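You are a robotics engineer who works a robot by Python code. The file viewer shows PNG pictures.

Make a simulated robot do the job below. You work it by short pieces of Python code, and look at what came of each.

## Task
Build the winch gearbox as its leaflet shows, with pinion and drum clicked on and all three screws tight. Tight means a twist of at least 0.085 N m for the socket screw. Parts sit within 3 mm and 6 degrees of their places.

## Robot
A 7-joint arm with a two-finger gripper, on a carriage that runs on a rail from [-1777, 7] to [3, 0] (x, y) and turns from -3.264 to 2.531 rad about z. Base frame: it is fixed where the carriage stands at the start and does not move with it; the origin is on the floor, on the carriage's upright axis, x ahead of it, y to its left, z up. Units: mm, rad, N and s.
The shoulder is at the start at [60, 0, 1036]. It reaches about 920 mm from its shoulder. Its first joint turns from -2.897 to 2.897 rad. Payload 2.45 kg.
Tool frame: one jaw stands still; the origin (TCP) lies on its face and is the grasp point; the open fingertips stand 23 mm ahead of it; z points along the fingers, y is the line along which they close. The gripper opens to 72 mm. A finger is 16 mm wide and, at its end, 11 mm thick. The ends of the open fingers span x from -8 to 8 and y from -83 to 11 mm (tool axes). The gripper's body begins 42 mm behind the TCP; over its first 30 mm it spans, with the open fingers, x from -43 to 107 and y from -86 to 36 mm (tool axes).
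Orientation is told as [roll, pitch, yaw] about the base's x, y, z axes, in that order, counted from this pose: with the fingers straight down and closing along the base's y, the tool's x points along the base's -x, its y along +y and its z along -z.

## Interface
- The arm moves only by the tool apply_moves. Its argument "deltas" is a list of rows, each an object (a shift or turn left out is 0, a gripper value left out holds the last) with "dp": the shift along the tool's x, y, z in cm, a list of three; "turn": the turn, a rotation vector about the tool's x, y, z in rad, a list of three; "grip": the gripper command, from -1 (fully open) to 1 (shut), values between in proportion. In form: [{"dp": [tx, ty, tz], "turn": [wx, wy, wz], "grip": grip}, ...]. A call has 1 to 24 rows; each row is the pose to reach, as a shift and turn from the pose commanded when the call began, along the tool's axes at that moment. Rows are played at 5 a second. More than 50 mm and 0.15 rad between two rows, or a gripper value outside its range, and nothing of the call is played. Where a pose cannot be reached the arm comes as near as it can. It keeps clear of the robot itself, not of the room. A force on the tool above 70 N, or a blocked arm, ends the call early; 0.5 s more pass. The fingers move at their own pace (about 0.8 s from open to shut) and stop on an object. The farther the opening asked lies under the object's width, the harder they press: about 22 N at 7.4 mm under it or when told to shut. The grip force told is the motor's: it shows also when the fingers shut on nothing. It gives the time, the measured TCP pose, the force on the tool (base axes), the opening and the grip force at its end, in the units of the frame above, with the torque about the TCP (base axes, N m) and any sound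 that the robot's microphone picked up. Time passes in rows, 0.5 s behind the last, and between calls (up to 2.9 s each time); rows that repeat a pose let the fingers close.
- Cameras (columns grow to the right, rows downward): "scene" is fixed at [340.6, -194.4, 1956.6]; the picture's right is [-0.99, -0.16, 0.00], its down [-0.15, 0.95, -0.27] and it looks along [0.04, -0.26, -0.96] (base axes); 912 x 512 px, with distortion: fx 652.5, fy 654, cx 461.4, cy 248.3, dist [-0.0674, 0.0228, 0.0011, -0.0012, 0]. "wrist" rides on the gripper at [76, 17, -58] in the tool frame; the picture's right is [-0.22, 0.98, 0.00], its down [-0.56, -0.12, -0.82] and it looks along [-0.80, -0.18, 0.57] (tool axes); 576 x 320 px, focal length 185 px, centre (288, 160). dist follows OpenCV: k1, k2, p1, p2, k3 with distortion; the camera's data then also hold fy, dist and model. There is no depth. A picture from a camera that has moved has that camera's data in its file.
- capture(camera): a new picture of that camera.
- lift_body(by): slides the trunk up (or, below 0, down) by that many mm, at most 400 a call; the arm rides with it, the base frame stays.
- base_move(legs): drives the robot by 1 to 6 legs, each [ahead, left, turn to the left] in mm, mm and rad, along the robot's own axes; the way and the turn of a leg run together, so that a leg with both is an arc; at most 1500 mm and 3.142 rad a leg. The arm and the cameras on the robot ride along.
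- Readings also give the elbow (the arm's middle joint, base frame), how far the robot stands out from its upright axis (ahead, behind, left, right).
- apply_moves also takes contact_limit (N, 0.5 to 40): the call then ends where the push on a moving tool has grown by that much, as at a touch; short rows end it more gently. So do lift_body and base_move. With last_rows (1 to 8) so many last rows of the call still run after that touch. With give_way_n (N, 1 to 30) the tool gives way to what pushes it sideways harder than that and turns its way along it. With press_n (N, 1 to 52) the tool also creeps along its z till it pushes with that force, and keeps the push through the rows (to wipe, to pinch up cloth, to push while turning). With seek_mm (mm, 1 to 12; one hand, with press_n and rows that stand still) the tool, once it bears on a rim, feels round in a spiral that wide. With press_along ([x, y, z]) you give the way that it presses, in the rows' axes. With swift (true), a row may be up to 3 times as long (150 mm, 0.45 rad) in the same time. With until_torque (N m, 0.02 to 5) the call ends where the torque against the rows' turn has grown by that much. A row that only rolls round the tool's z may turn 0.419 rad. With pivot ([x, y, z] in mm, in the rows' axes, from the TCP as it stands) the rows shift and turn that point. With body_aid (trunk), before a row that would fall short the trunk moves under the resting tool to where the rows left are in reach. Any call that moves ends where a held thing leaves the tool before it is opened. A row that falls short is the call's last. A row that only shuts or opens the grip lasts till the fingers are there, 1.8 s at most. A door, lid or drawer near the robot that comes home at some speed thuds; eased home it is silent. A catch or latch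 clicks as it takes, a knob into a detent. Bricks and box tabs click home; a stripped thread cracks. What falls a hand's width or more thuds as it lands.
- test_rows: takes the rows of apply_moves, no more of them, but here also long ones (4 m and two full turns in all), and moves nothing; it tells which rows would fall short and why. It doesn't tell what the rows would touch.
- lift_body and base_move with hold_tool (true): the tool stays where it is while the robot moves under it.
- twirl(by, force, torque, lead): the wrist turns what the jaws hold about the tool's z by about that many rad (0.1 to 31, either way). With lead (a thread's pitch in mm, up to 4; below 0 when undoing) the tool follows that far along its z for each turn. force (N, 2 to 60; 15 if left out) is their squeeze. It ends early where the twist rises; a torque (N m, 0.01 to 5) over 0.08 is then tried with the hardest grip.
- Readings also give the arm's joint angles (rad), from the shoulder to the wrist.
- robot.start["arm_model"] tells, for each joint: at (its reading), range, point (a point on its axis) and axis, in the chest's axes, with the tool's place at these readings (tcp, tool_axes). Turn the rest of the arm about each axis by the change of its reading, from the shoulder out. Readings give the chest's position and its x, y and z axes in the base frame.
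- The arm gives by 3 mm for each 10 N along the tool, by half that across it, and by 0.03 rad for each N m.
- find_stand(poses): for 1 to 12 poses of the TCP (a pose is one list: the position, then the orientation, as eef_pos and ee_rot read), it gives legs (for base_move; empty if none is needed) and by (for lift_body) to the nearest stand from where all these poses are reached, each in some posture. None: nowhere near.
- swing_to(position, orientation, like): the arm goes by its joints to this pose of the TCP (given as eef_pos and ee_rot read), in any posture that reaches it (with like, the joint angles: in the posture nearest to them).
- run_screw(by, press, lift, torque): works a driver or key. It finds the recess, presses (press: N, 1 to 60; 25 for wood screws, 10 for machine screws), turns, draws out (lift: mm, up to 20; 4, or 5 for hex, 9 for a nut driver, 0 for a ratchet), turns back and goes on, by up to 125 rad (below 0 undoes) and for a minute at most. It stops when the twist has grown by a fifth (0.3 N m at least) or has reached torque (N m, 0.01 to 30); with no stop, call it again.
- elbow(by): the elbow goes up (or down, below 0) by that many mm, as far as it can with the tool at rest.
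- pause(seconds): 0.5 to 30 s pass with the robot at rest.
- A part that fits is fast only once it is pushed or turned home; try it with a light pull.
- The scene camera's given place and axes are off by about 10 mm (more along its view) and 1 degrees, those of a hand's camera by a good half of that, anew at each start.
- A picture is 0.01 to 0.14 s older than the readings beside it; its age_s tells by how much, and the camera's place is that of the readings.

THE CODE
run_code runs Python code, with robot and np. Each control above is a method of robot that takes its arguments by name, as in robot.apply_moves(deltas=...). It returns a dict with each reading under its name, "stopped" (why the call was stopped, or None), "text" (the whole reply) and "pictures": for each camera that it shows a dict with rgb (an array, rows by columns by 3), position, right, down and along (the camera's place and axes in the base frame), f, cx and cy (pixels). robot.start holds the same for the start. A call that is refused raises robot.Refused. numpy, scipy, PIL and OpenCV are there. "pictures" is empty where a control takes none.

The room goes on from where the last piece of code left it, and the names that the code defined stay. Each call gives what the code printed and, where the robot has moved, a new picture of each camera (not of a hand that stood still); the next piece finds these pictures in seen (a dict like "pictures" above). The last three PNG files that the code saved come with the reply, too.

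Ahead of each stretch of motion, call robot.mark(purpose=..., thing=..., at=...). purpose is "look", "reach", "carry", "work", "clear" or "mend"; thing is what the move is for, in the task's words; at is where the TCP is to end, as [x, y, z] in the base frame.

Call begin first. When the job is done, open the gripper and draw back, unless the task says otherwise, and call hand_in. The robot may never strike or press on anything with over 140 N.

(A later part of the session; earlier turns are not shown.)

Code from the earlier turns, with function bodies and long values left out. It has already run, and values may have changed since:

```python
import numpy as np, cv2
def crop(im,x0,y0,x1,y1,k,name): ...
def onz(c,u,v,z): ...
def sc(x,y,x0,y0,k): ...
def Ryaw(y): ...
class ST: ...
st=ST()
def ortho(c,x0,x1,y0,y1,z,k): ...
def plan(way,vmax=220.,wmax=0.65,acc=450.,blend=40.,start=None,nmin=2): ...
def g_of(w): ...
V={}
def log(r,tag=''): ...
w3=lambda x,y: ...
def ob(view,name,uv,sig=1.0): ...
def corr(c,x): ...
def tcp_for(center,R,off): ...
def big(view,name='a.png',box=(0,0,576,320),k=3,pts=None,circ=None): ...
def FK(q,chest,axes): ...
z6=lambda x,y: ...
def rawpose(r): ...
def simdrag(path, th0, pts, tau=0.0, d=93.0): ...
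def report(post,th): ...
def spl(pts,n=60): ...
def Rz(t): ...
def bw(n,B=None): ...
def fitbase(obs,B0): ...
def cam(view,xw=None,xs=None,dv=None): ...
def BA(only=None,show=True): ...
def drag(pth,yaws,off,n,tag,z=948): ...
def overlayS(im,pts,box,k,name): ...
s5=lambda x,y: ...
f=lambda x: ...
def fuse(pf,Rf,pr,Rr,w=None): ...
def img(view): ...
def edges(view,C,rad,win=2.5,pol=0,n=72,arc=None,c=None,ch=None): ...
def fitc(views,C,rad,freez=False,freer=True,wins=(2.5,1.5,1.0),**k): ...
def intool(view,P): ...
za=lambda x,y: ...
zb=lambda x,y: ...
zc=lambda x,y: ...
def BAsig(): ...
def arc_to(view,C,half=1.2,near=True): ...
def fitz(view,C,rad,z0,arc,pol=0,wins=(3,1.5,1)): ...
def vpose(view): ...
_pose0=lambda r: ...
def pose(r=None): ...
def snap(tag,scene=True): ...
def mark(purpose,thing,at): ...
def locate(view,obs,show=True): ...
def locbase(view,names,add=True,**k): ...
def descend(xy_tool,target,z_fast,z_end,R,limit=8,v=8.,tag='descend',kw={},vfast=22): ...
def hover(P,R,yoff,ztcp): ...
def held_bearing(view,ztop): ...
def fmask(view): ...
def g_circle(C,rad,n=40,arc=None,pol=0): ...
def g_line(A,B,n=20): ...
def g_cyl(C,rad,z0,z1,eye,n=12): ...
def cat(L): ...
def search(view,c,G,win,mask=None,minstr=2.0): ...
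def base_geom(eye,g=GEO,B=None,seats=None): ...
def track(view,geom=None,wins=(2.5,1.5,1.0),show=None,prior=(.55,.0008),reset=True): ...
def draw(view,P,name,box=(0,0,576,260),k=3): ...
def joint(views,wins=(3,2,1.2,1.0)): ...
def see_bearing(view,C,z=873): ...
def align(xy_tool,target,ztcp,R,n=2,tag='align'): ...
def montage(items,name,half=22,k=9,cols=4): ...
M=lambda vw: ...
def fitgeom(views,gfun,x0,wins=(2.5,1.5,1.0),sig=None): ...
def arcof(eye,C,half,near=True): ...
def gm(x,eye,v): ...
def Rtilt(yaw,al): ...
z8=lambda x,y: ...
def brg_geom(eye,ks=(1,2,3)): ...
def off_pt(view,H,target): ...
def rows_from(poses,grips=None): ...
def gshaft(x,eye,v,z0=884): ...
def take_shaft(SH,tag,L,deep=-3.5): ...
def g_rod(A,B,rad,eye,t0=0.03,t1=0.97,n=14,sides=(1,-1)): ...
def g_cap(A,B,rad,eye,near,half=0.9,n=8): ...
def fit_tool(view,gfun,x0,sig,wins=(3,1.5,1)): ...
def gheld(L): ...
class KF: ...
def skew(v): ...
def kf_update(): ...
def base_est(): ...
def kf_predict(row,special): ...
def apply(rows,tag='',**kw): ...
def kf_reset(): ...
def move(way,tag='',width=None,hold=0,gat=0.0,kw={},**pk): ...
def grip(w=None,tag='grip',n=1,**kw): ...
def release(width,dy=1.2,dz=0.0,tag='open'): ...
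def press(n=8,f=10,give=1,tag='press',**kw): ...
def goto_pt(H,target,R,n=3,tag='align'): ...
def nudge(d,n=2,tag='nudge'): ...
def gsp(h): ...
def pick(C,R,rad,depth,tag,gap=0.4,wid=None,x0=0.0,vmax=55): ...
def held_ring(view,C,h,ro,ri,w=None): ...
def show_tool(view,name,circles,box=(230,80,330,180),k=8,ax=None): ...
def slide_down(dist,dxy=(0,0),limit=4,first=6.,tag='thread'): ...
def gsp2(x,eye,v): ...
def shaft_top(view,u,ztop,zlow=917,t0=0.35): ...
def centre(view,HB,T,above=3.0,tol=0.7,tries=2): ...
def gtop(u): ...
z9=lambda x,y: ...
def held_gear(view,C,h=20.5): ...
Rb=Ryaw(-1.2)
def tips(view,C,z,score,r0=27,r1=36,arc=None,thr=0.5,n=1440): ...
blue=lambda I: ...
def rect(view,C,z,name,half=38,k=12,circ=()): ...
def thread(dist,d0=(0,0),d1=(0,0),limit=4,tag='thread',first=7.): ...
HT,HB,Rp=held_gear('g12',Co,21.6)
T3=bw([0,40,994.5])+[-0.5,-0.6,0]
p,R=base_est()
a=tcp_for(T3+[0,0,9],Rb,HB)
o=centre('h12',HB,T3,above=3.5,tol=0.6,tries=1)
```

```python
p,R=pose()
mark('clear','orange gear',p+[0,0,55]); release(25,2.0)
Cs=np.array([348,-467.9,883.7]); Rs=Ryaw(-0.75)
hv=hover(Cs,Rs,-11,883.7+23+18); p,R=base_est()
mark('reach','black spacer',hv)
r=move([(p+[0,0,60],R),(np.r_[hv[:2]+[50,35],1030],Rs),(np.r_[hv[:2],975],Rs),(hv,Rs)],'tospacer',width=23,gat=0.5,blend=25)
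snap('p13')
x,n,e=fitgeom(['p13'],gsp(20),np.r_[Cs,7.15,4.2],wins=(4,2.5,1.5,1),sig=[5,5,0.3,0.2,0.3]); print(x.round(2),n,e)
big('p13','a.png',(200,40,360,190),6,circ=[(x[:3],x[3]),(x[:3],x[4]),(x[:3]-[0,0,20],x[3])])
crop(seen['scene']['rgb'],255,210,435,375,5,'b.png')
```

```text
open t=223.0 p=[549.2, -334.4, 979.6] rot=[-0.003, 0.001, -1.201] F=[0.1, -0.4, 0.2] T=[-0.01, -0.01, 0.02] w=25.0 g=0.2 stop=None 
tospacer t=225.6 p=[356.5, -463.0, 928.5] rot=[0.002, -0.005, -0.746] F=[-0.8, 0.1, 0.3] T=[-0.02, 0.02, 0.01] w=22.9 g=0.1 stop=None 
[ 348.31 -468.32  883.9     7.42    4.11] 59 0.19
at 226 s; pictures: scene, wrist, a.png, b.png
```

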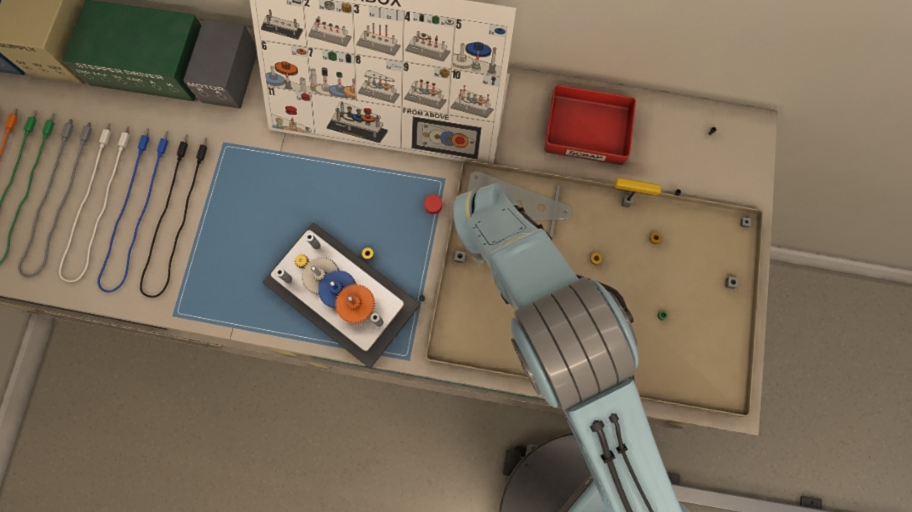

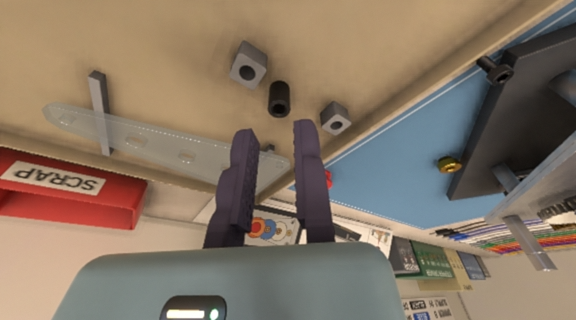

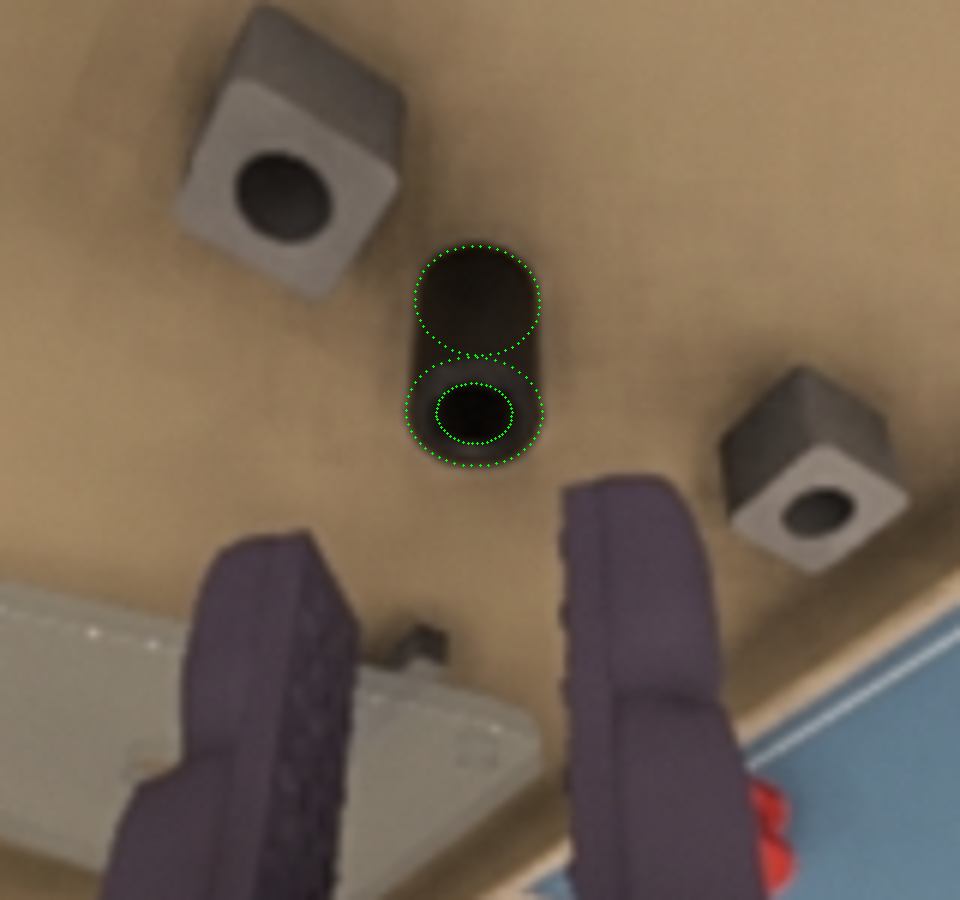

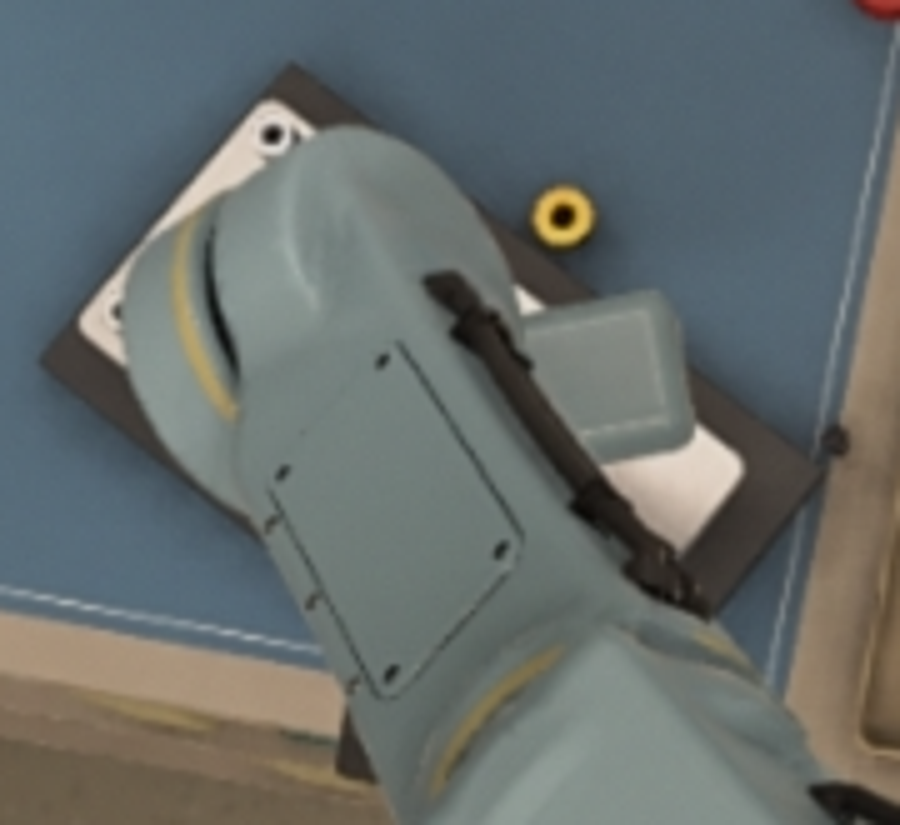

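```python
Cs=x[:3].copy()
for q in [(315,297),(400,185),(178,210)]:
    P=onz(cam('p13'),*sc(*q,200,40,6),879.5); print((Rs.T@(P-Cs)).round(1))
P=onz(cam('p13'),*sc(315,297,200,40,6),879.5)
if (Rs.T@(P-Cs))[0]>10.5:
    mark('reach','black spacer',tcp_for(Cs-[0,0,10],Rs,[0,-7.6,23]))
    pick(Cs,Rs,7.15,10.0,'g13')
    HT,HB=held_ring('g13',Cs,20,7.3,4.15)
    show_tool('g13','a.png',[(HT,7.3),(HT,4.15),(HB,7.3)])
```

```text
[ 14.7 -13.2   4.4]
[24.2 -1.   4.4]
[ 26.4 -22.5   4.4]
down t=226.8 p=[353.0, -462.4, 897.2] rot=[0.002, -0.005, -0.748] F=[0.3, 0.6, -0.8] T=[0.01, 0.02, 0.02] w=22.9 g=0.0 stop=None 
grip t=227.6 p=[353.9, -464.2, 896.5] rot=[-0.001, -0.004, -0.752] F=[-0.5, 0.1, -0.2] T=[0.01, -0.01, 0.01] w=13.7 g=21.8 stop=None mean force: [0.1, 0.13, -0.03]
prior [ 0.93 -8.04 12.88] held top [ 2.12 -6.54 11.89] 43 0.29
at 228 s; pictures: scene, wrist, a.png
```

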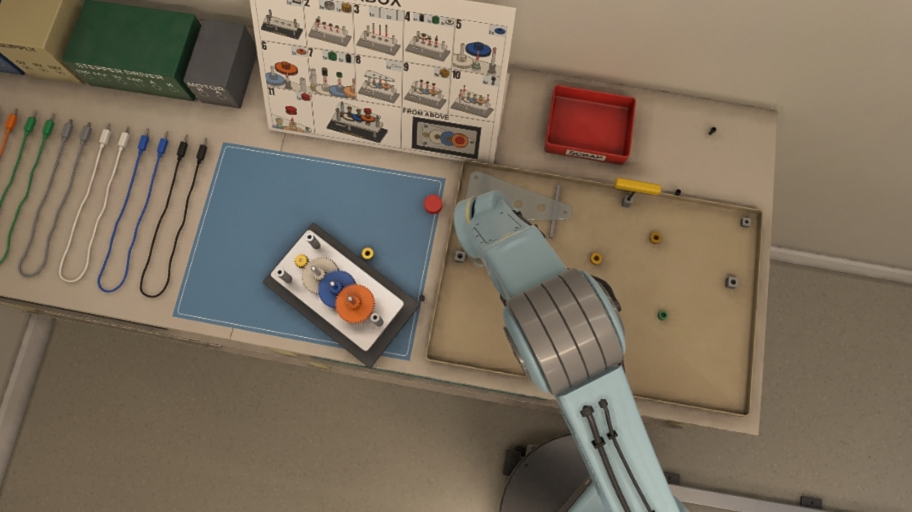

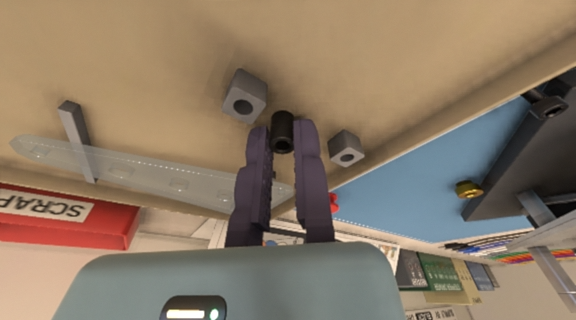

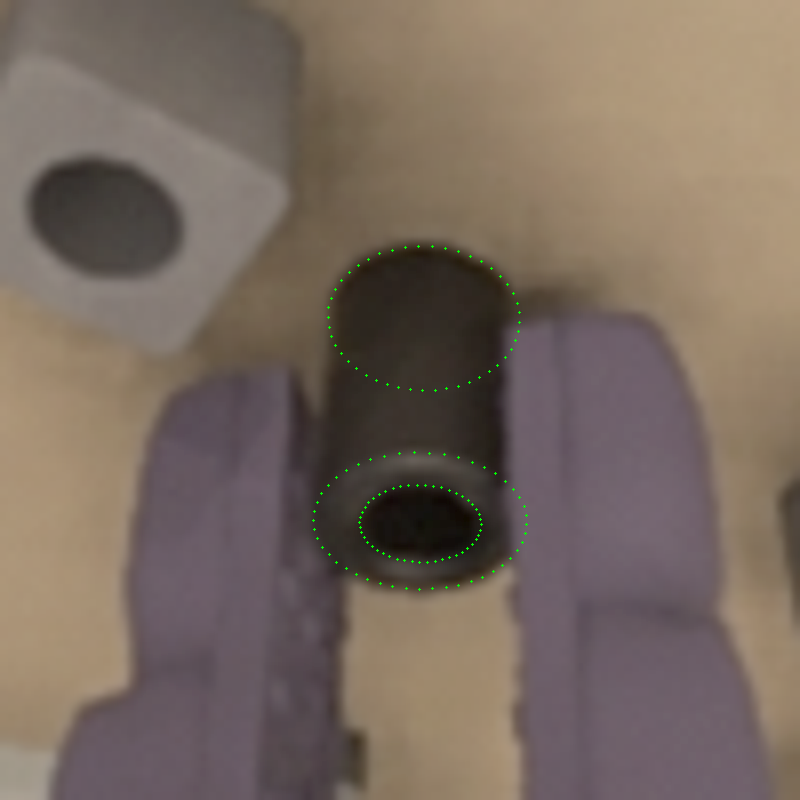

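```python
d=(HB-HT); HT=np.array([1.5,-6.75,12.45]); HB=HT+d
T1=bw([0,-40,980.7]); p,R=base_est()
a=tcp_for(T1+[0,0,11],Rs,HB); mark('carry','black spacer',tcp_for(bw([0,-40,944]),Rs,HB))
r=move([(np.r_[p[:2],960],Rs),(np.r_[p[:2]+[90,30],1040],Rs),(np.r_[a[:2],1040],Rs),(a,Rs)],'carry',blend=25)
snap('h13',False); track('h13',show='a.png'); x1=shaft_top('h13',-40,980.7,t0=0.5); print(off_pt('h13',HB,T1).round(2))
for v in ['i12','h12','h12b']: print(v,end=' '); shaft_top(v,-40,980.7,t0=0.5)
big('h13','b.png',(230,40,340,170),7,circ=[(T1,4),(x1,4)])
```

```text
carry t=230.4 p=[614.6, -371.3, 1024.9] rot=[-0.001, -0.004, -0.752] F=[-0.6, -0.1, -0.2] T=[0.01, 0.0, 0.01] w=13.7 g=21.7 stop=None 
track h13 [1.1  0.17 0.68] [ 0.2 -0.3  0. ] n 117 med px 0.12
shaft top off [-1.03  0.11 -0.19] 37 0.19
[ 0.09  0.4  12.44]
i12 shaft top off [-0.17 -1.37  0.32] 39 0.15
h12 shaft top off [-2.18  1.59 -0.59] 34 0.23
h12b shaft top off [-2.11  1.17 -0.44] 39 0.22
at 230 s; pictures: scene, wrist, a.png, b.png
```

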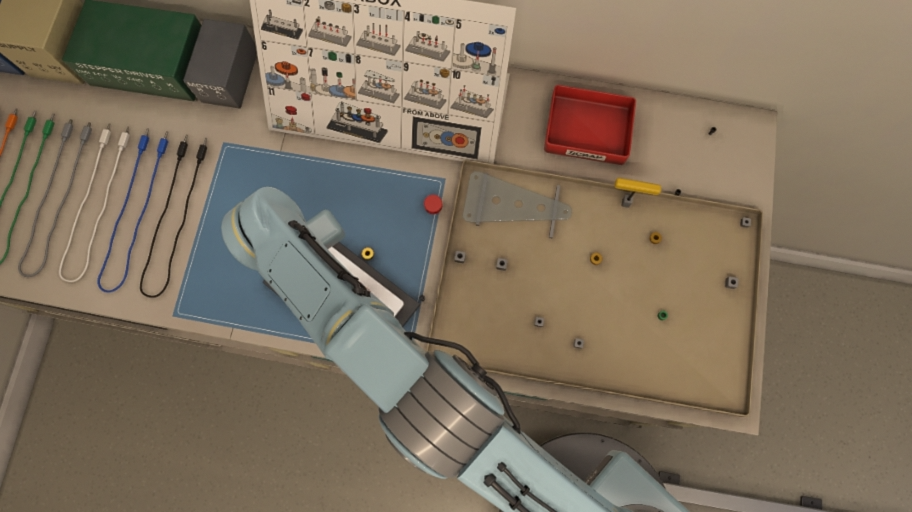

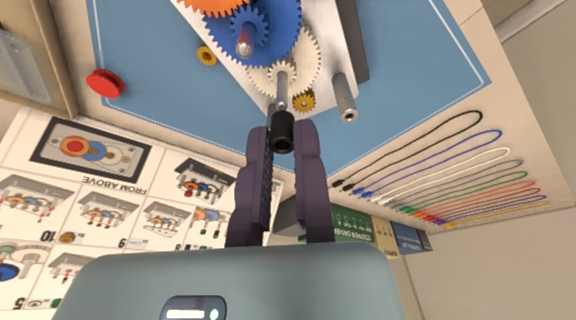

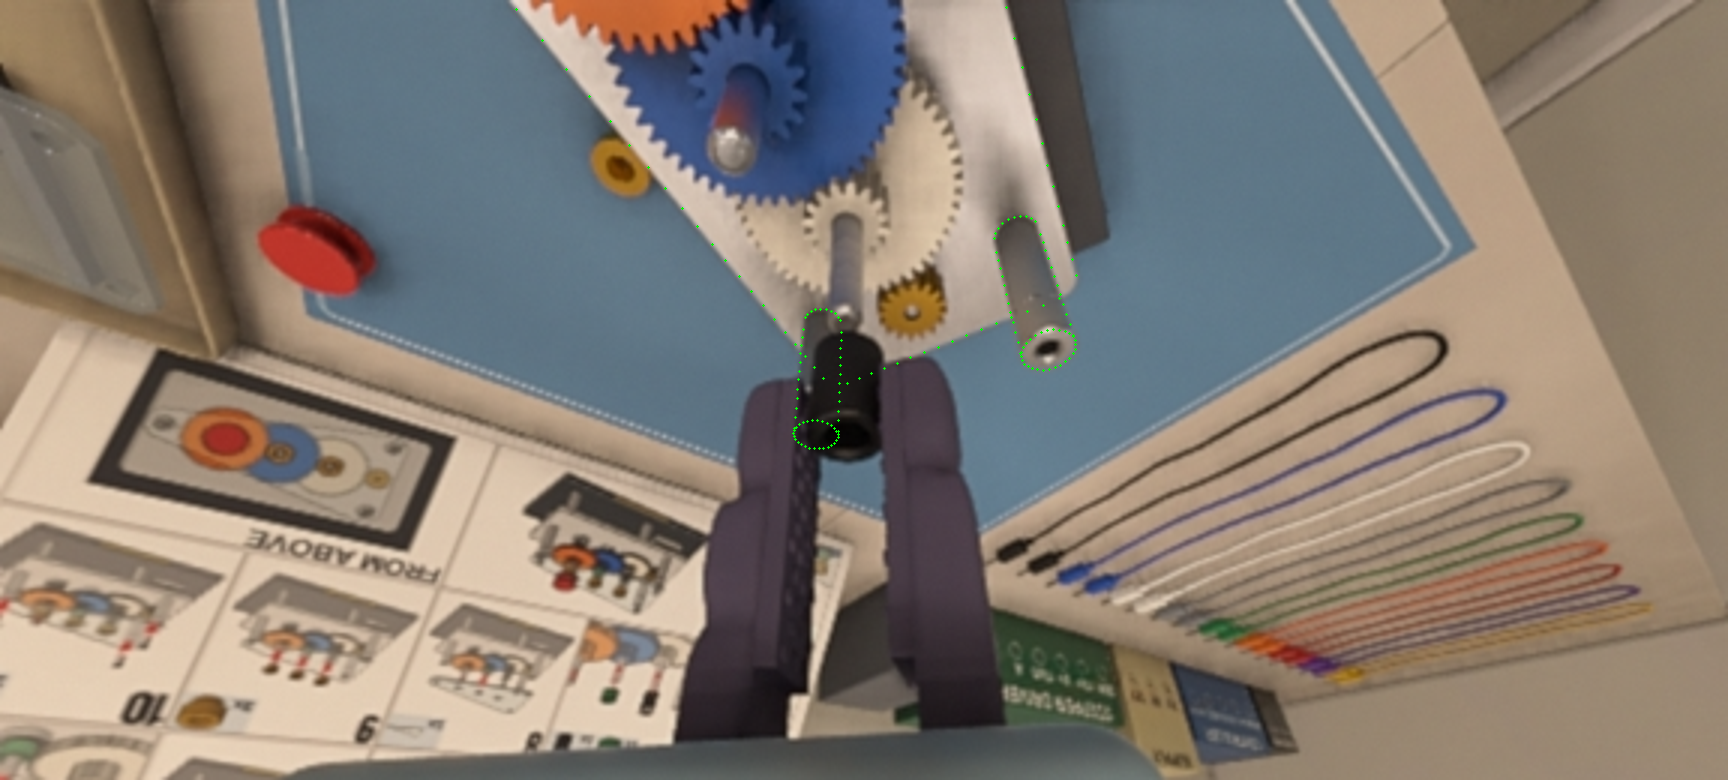

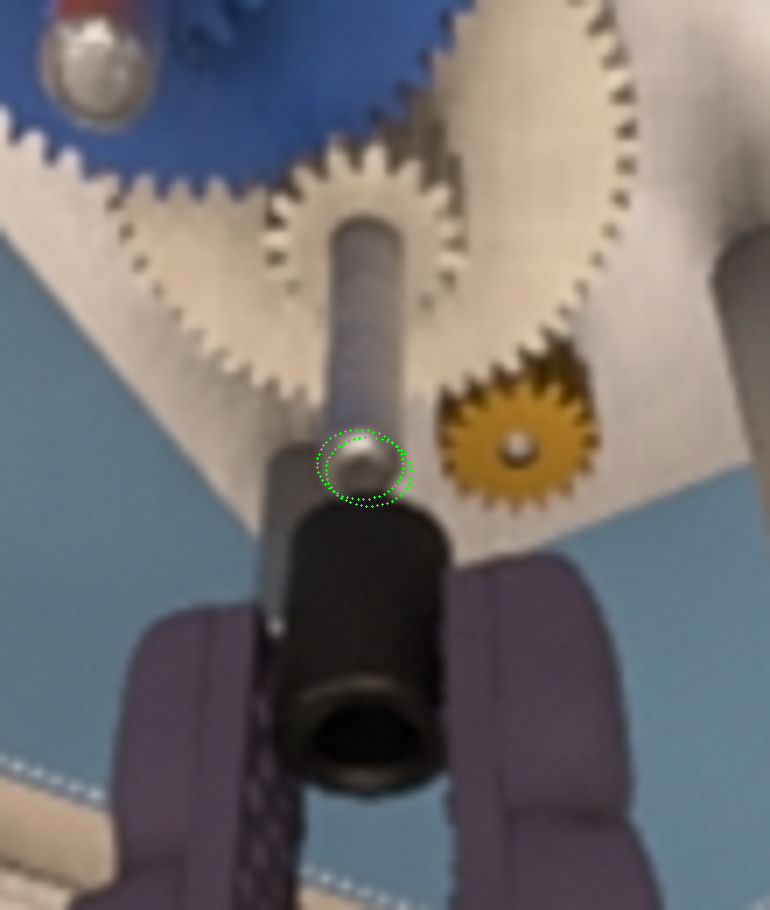

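```python
T1=np.r_[x1[:2],980.7]
o=centre('h13',HB,T1,above=4,tol=0.6,tries=1)
big('h13b','b.png',(230,40,340,170),7,circ=[(T1,4)])
if np.hypot(*o[:2])<1.1:
    r=thread(o[2]+980.7-943.5,(-0.7*o[0],-0.7*o[1]),(0.5,0.),first=8)
    snap('i13',False); track('i13'); print(off_pt('i13',HB,bw([0,-40,943])).round(2))
    big('i13','a.png',(150,0,450,240),3)
```

```text
nudge t=231.3 p=[613.8, -370.8, 1016.4] rot=[-0.001, -0.004, -0.752] F=[-0.4, -0.8, -0.3] T=[0.05, 0.04, 0.0] w=13.7 g=22.1 stop=None 
track h13b [ 0.56 -0.08  0.64] [ 0.1 -0.1  0. ] n 116 med px 0.11
offset [-0.3  -0.49  3.37]
thread t=234.3 p=[614.6, -371.6, 978.9] rot=[-0.001, -0.004, -0.752] F=[0.3, 0.6, 0.6] T=[-0.01, 0.01, 0.01] w=13.7 g=21.7 stop=stopped in row 12: the force on the tool changed by as much as was asked; the commanded pose now lies on the row's line, as far along as the tool got stopped in row 12: the force on the tool changed by as much as was asked; the commanded pose now lies on the row's line, as far along as the tool got
track i13 [0.09 0.02 0.14] [ 0.1 -0.1 -0. ] n 112 med px 0.19
[-1.72 -0.58  2.76]
at 234 s; pictures: scene, wrist, b.png, a.png
```

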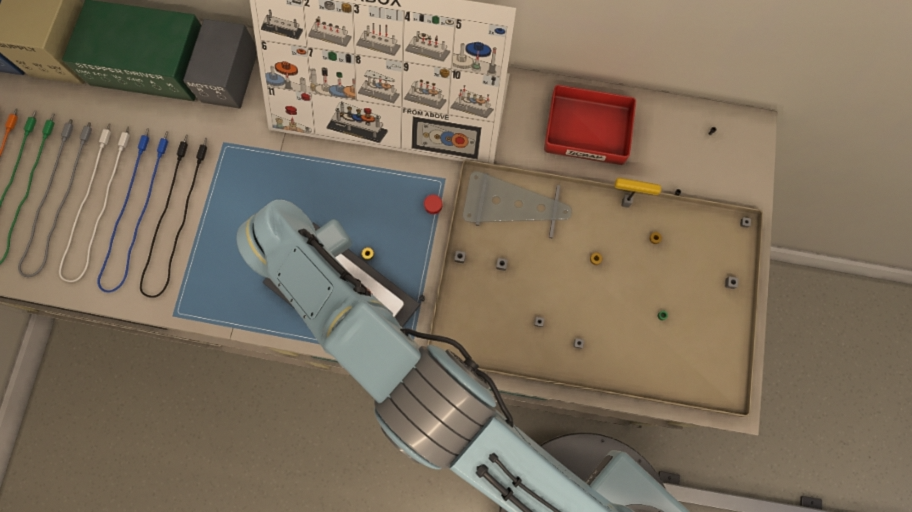

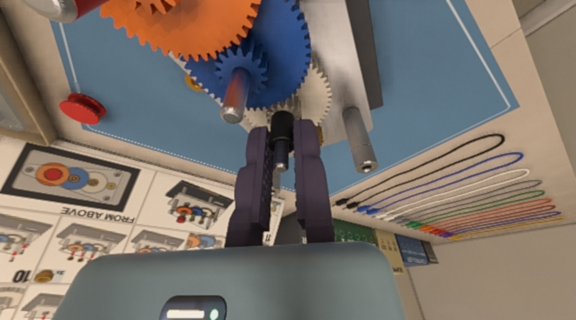

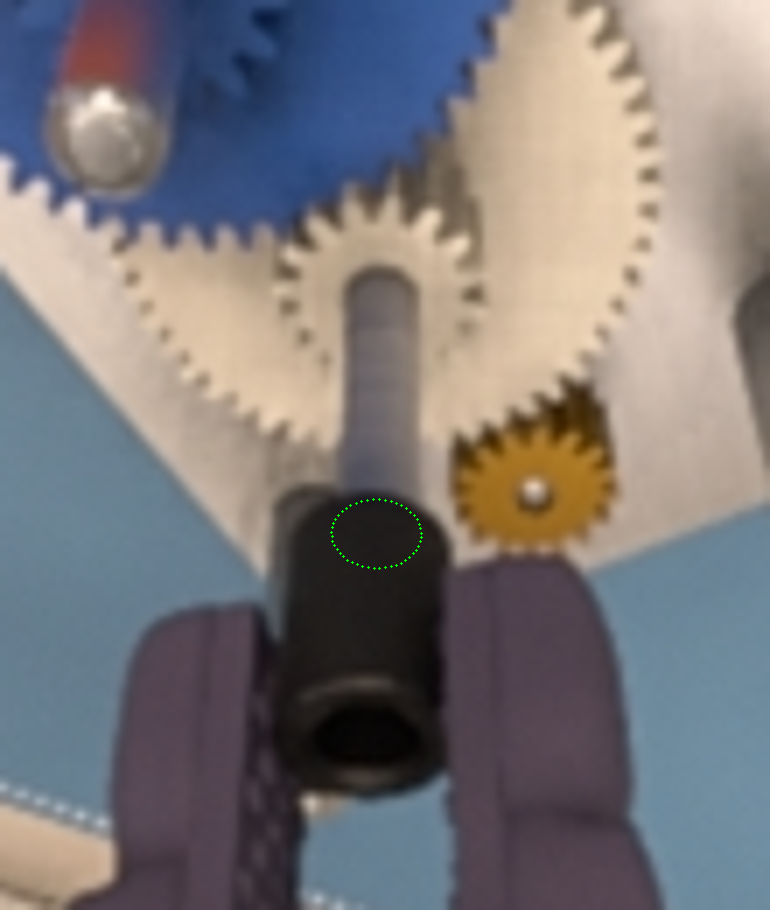

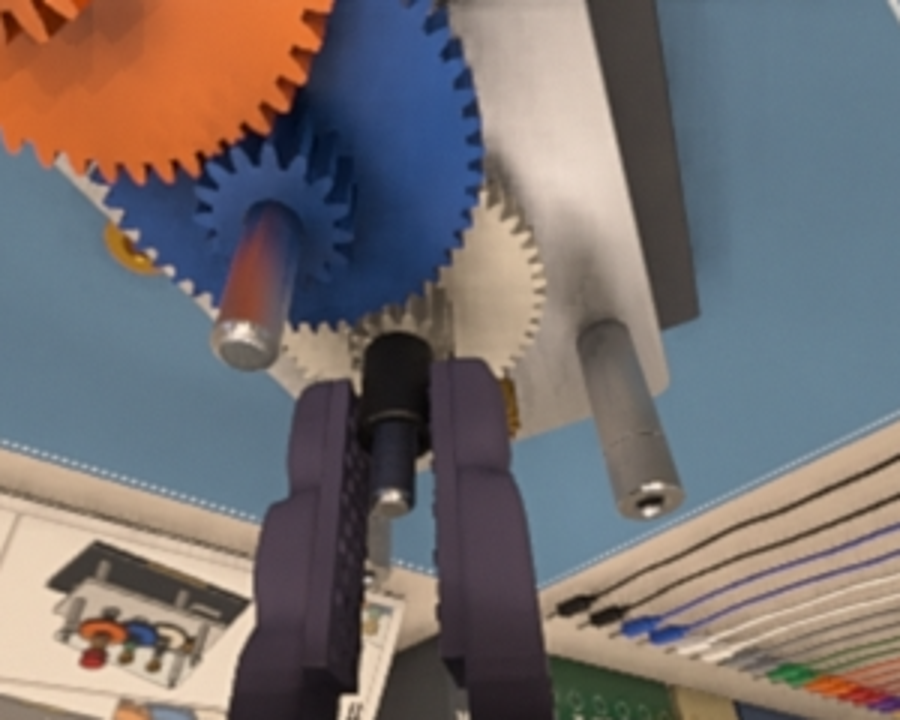

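```python
print([k for k in V['p12']['r'].keys()]); print(V['p12']['r'].get('joint_angles'),st.r.get('joint_angles'))
p,R=pose()
mark('clear','black spacer',p+[0,0,55]); release(21,2.0)
Cs=np.array([38.9,-419.5,873.6]); Rs=Ryaw(-0.9)
hv=hover(Cs,Rs,-11,873.6+23+20); p,R=base_est()
mark('reach','green spacer',hv)
r=move([(p+[0,0,58],R),(np.r_[hv[:2]+[300,40],1035],Rs),(np.r_[hv[:2],975],Rs),(hv,Rs)],'tospacer',width=23,gat=0.5,blend=25)
snap('p14')
x,n,e=fitgeom(['p14'],gsp(10),np.r_[Cs,7.15,4.2],wins=(4,2.5,1.5,1),sig=[5,5,0.3,0.2,0.3]); print(x.round(2),n,e)
big('p14','a.png',(230,50,330,150),8,circ=[(x[:3],x[3]),(x[:3],x[4]),(x[:3]-[0,0,10],x[3])])
```

```text
['stopped', 'text', 'time', 'eef_pos', 'ee_rot', 'contact_force', 'torque', 'width', 'grip_force', 'joint angles', 'elbow', "joints allow a turn about the tool's z of", 'trunk travel left (down, up)', 'robot x, y, heading', 'stands out', 'chest position', 'chest axes', 'pictures']
None None
open t=234.9 p=[614.6, -371.6, 977.6] rot=[-0.001, -0.004, -0.752] F=[-0.6, -0.5, 0.8] T=[0.0, 0.02, -0.04] w=20.9 g=0.1 stop=None 
tospacer t=239.1 p=[48.4, -412.5, 918.1] rot=[0.001, 0.004, -0.895] F=[-0.6, -1.3, -0.3] T=[0.02, -0.02, 0.0] w=22.4 g=0.1 stop=None 
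[  37.08 -418.28  873.53    7.33    4.13] 61 0.2
at 239 s; pictures: scene, wrist, a.png
```

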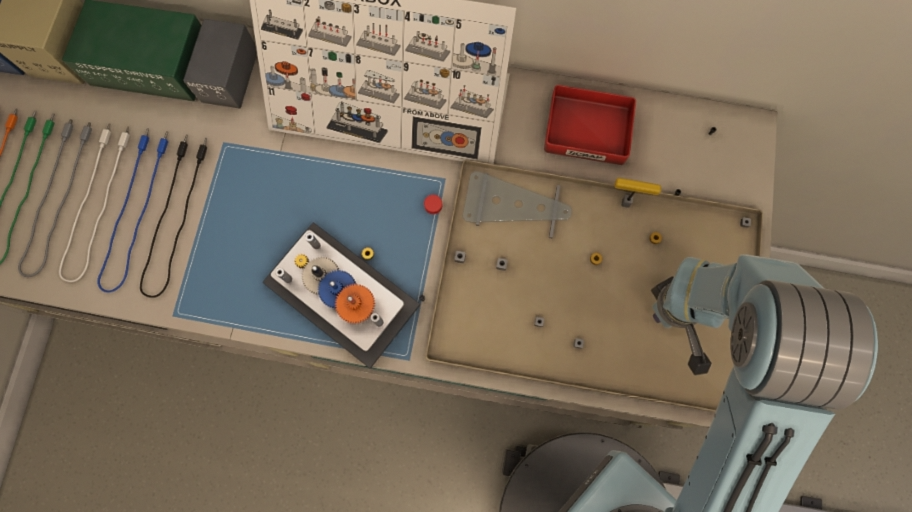

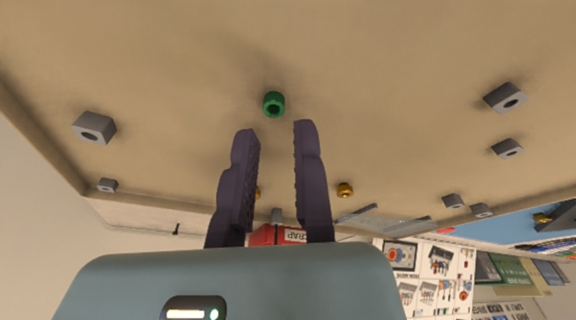

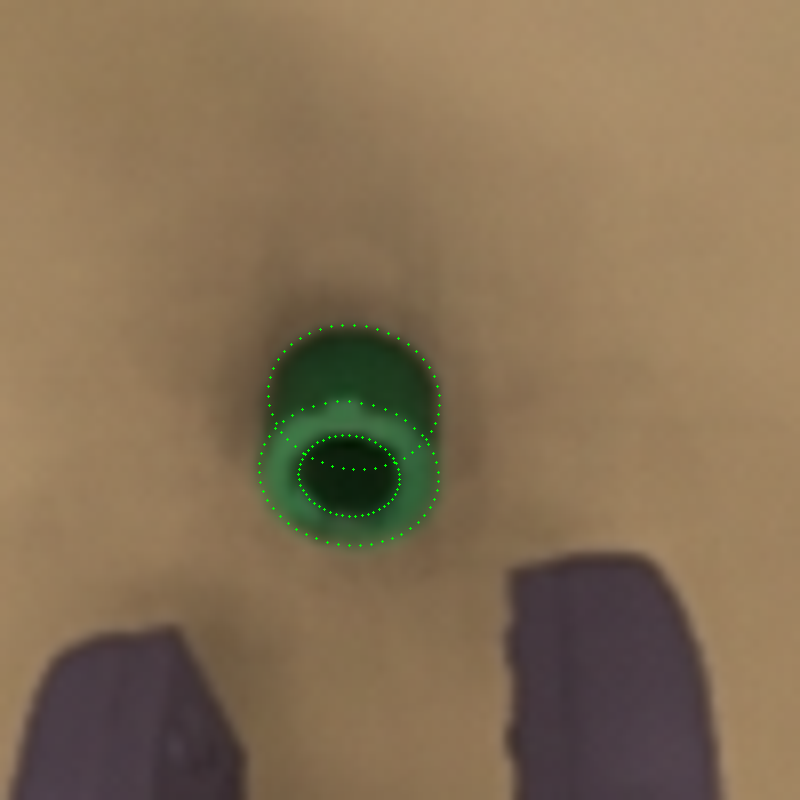

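```python
Cs=x[:3].copy()
mark('reach','green spacer',tcp_for(Cs-[0,0,7],Rs,[0,-7.6,23]))
pick(Cs,Rs,7.15,7.0,'g14')
HT,HB=held_ring('g14',Cs,10,7.3,4.15)
show_tool('g14','a.png',[(HT,7.3),(HT,4.15),(HB,7.3)])
print(st.r['joint angles'],st.r["joints allow a turn about the tool's z of"])
```

```text
down t=240.2 p=[43.0, -414.7, 888.3] rot=[-0.001, 0.004, -0.9] F=[0.2, 0.5, -0.6] T=[0.0, -0.03, 0.01] w=22.4 g=0.1 stop=None 
grip t=240.9 p=[43.0, -414.6, 888.4] rot=[-0.001, 0.004, -0.9] F=[0.0, 0.7, -1.1] T=[0.0, 0.01, 0.02] w=13.6 g=21.9 stop=None mean force: [0.28, -0.12, -0.21]
prior [-0.13 -6.7  14.74] held top [-0.87 -6.78 14.74] 44 0.2
[0.969, 0.712, -0.049, 2.278, 0.143, 0.182, -0.92] [5.411, -3.316]
at 241 s; pictures: scene, wrist, a.png
```

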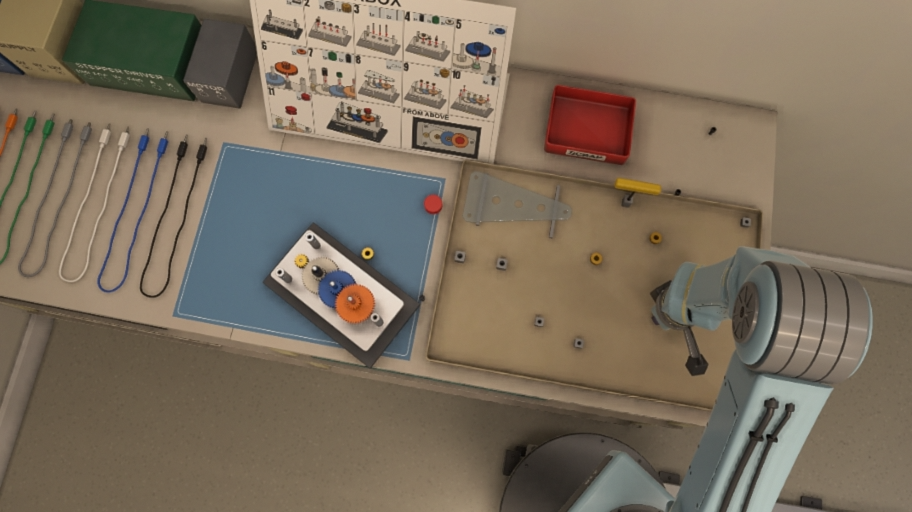

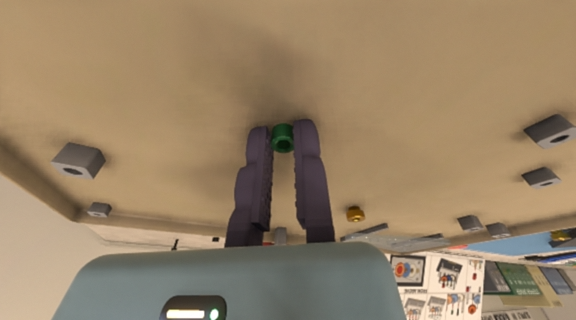

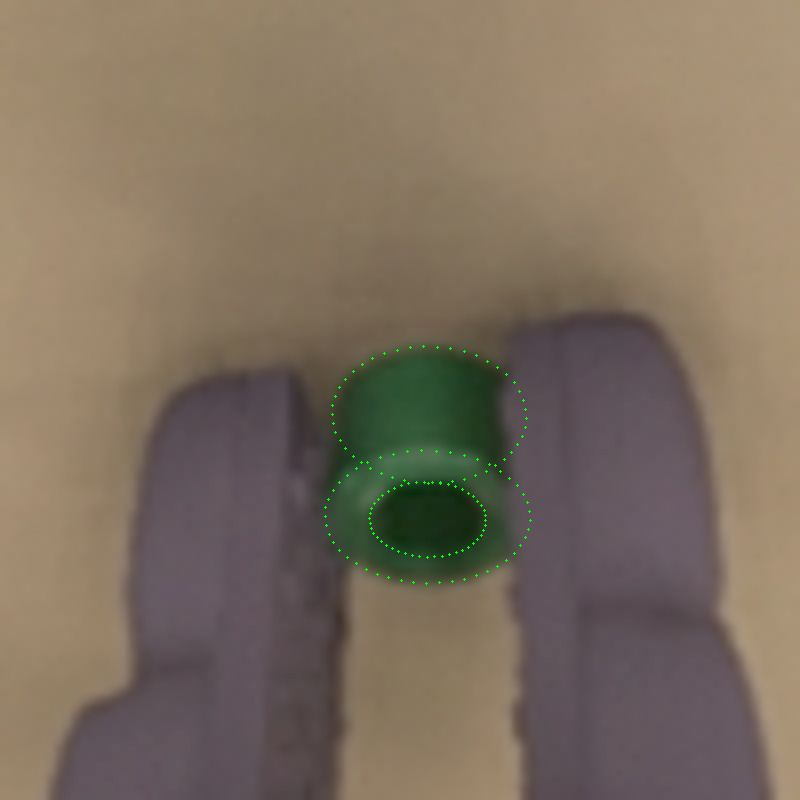

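```python
T2=bw([0,0,980.7]); p,R=base_est()
a=tcp_for(T2+[0,0,10],Rs,HB); mark('carry','green spacer',tcp_for(bw([0,0,954.5]),Rs,HB))
r=move([(np.r_[p[:2],950],Rs),(np.r_[p[:2]+[200,25],1040],Rs),(np.r_[a[:2],1040],Rs),(a,Rs)],'carry',blend=25)
snap('h14',False); track('h14',show='a.png'); x1=shaft_top('h14',0,980.7,t0=0.65); print(off_pt('h14',HB,T2).round(2))
for v in ['h13','h13b','i13']: print(v,end=' '); shaft_top(v,0,980.7,t0=0.65)
big('h14','b.png',(230,40,340,170),7,circ=[(T2,4),(x1,4)])
```

```text
carry t=244.8 p=[581.1, -350.2, 1013.9] rot=[-0.001, 0.004, -0.9] F=[-0.3, 0.8, -0.7] T=[-0.02, 0.02, -0.01] w=13.6 g=21.6 stop=None 
track h14 [1.02 0.4  1.41] [ 0.1 -0.3  0.3] n 108 med px 0.2
shaft top off [ 1.13  0.73 -0.08] 34 0.32
[2.34 2.82 8.86]
h13 shaft top off [ 0.48  1.05 -0.25] 37 0.32
h13b shaft top off [ 0.44  1.15 -0.02] 34 0.21
i13 shaft top off [0.48 0.15 0.58] 40 0.33
at 245 s; pictures: scene, wrist, a.png, b.png
```

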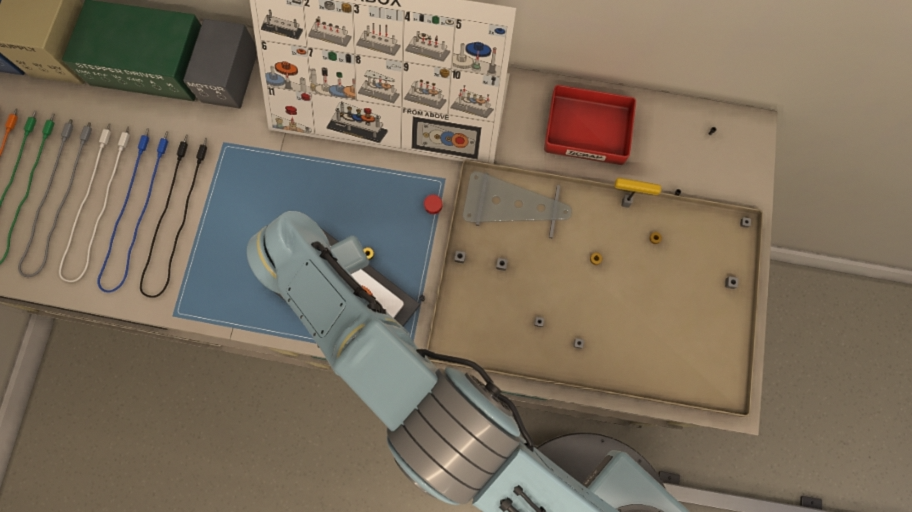

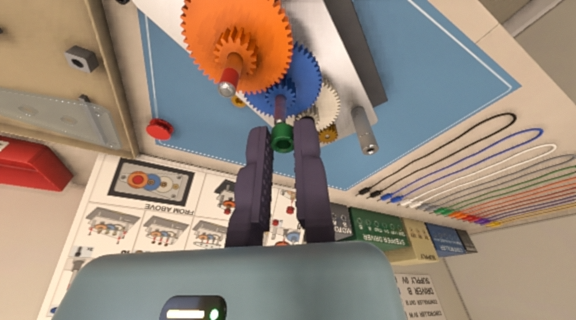

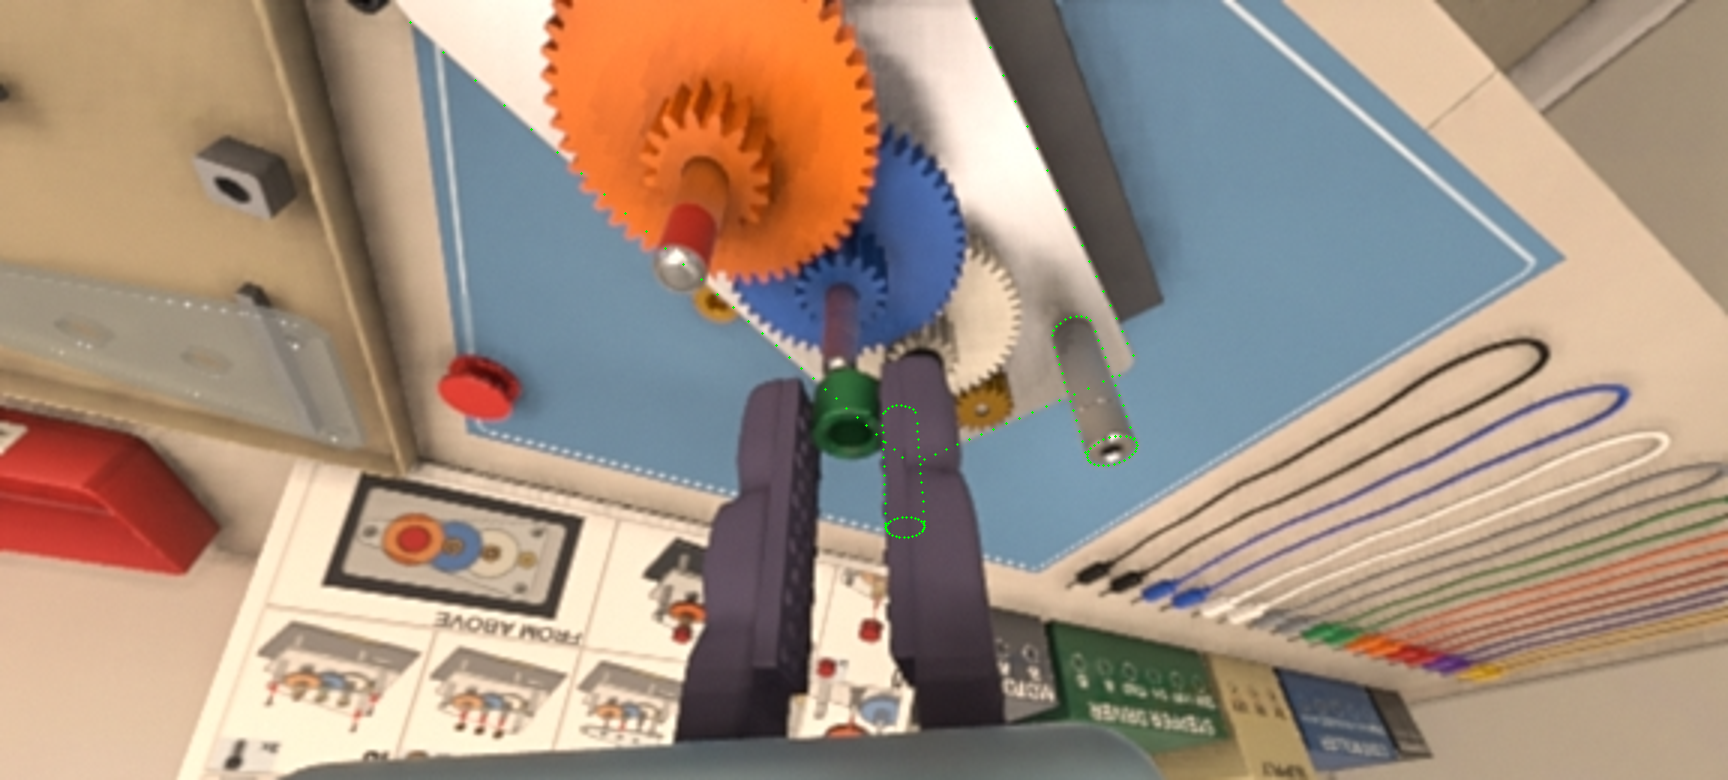

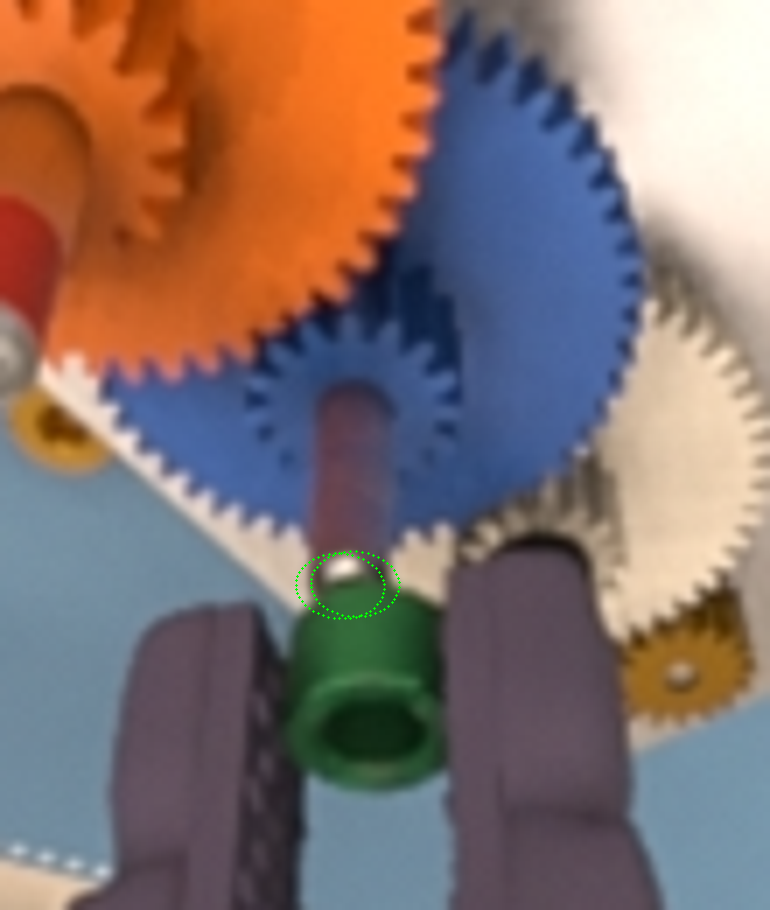

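```python
T2=bw([0,0,980.7])+[0.6,0.6,0]
o=centre('h14',HB,T2,above=4,tol=0.6,tries=1)
big('h14b','b.png',(230,40,340,170),7,circ=[(T2,4)])
if np.hypot(*o[:2])<1.1:
    r=thread(o[2]+980.7-954,(-0.7*o[0],-0.7*o[1]),(-0.3,-0.3),first=8)
    snap('i14',False); track('i14'); print(off_pt('i14',HB,bw([0,0,953])).round(2))
    big('i14','a.png',(150,0,450,240),3)
```

```text
nudge t=245.7 p=[579.1, -355.1, 1010.1] rot=[-0.001, 0.004, -0.9] F=[0.6, -1.0, 0.0] T=[-0.01, 0.05, -0.02] w=13.6 g=21.5 stop=None 
track h14b [0.79 0.72 0.86] [ 0.2 -0.2  0.2] n 105 med px 0.2
offset [-0.17 -2.21  5.51]
at 246 s; pictures: scene, wrist, b.png
```

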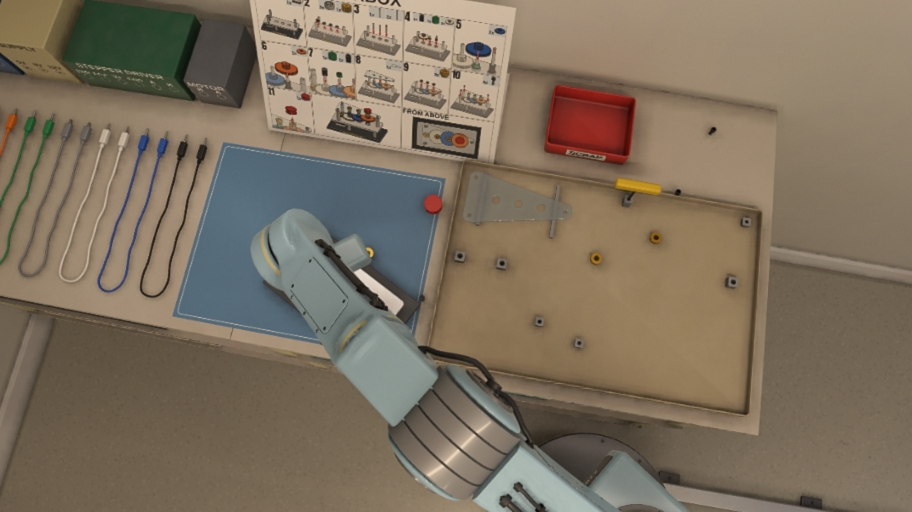

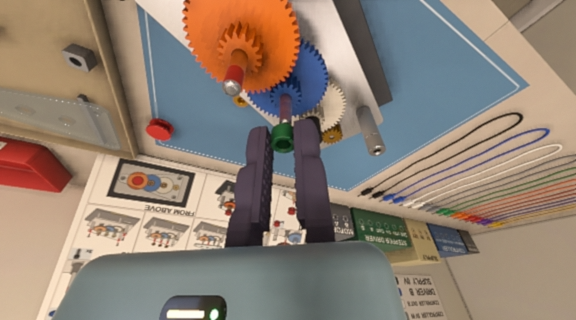

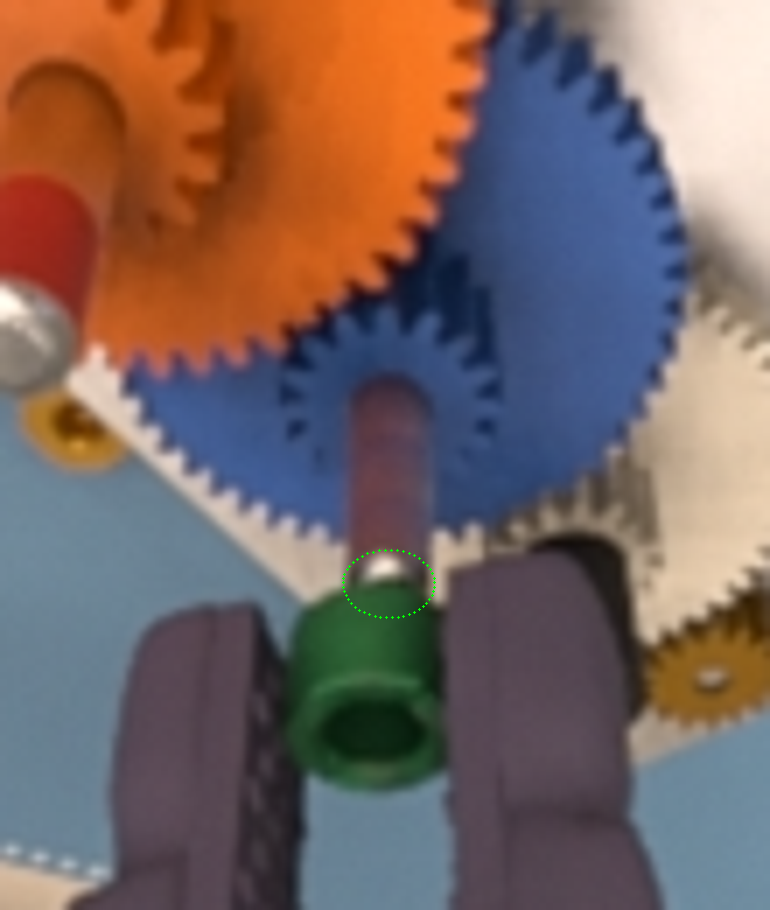

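```python
nudge([0.4,2.0,-2.0],n=1); snap('h14c',False); track('h14c'); o=off_pt('h14c',HB,T2); print(o.round(2))
if np.hypot(*o[:2])<1.2:
    r=thread(o[2]+980.7-954,(-0.6*o[0],-0.6*o[1]),(-0.3,-0.3),first=8)
    snap('i14',False); track('i14'); print(off_pt('i14',HB,bw([0,0,953])).round(2))
    big('i14','a.png',(150,0,450,240),3)
```

```text
nudge t=246.2 p=[580.3, -352.0, 1009.2] rot=[-0.001, 0.004, -0.9] F=[0.4, 0.2, 0.4] T=[0.0, -0.02, 0.01] w=13.6 g=21.7 stop=None 
track h14c [-0.06 -0.78  0.13] [-0.  -0.2 -0.2] n 108 med px 0.2
[ 0.13 -0.75  3.68]
thread t=248.4 p=[578.4, -353.0, 979.8] rot=[-0.001, 0.002, -0.9] F=[-0.8, -1.2, 4.2] T=[-0.02, 0.05, 0.0] w=13.6 g=22.1 stop=None 
track i14 [-0.07 -0.16  0.31] [ 0.  -0.3 -0.2] n 116 med px 0.18
[-1.45 -0.44  3.17]
at 248 s; pictures: scene, wrist, a.png
```

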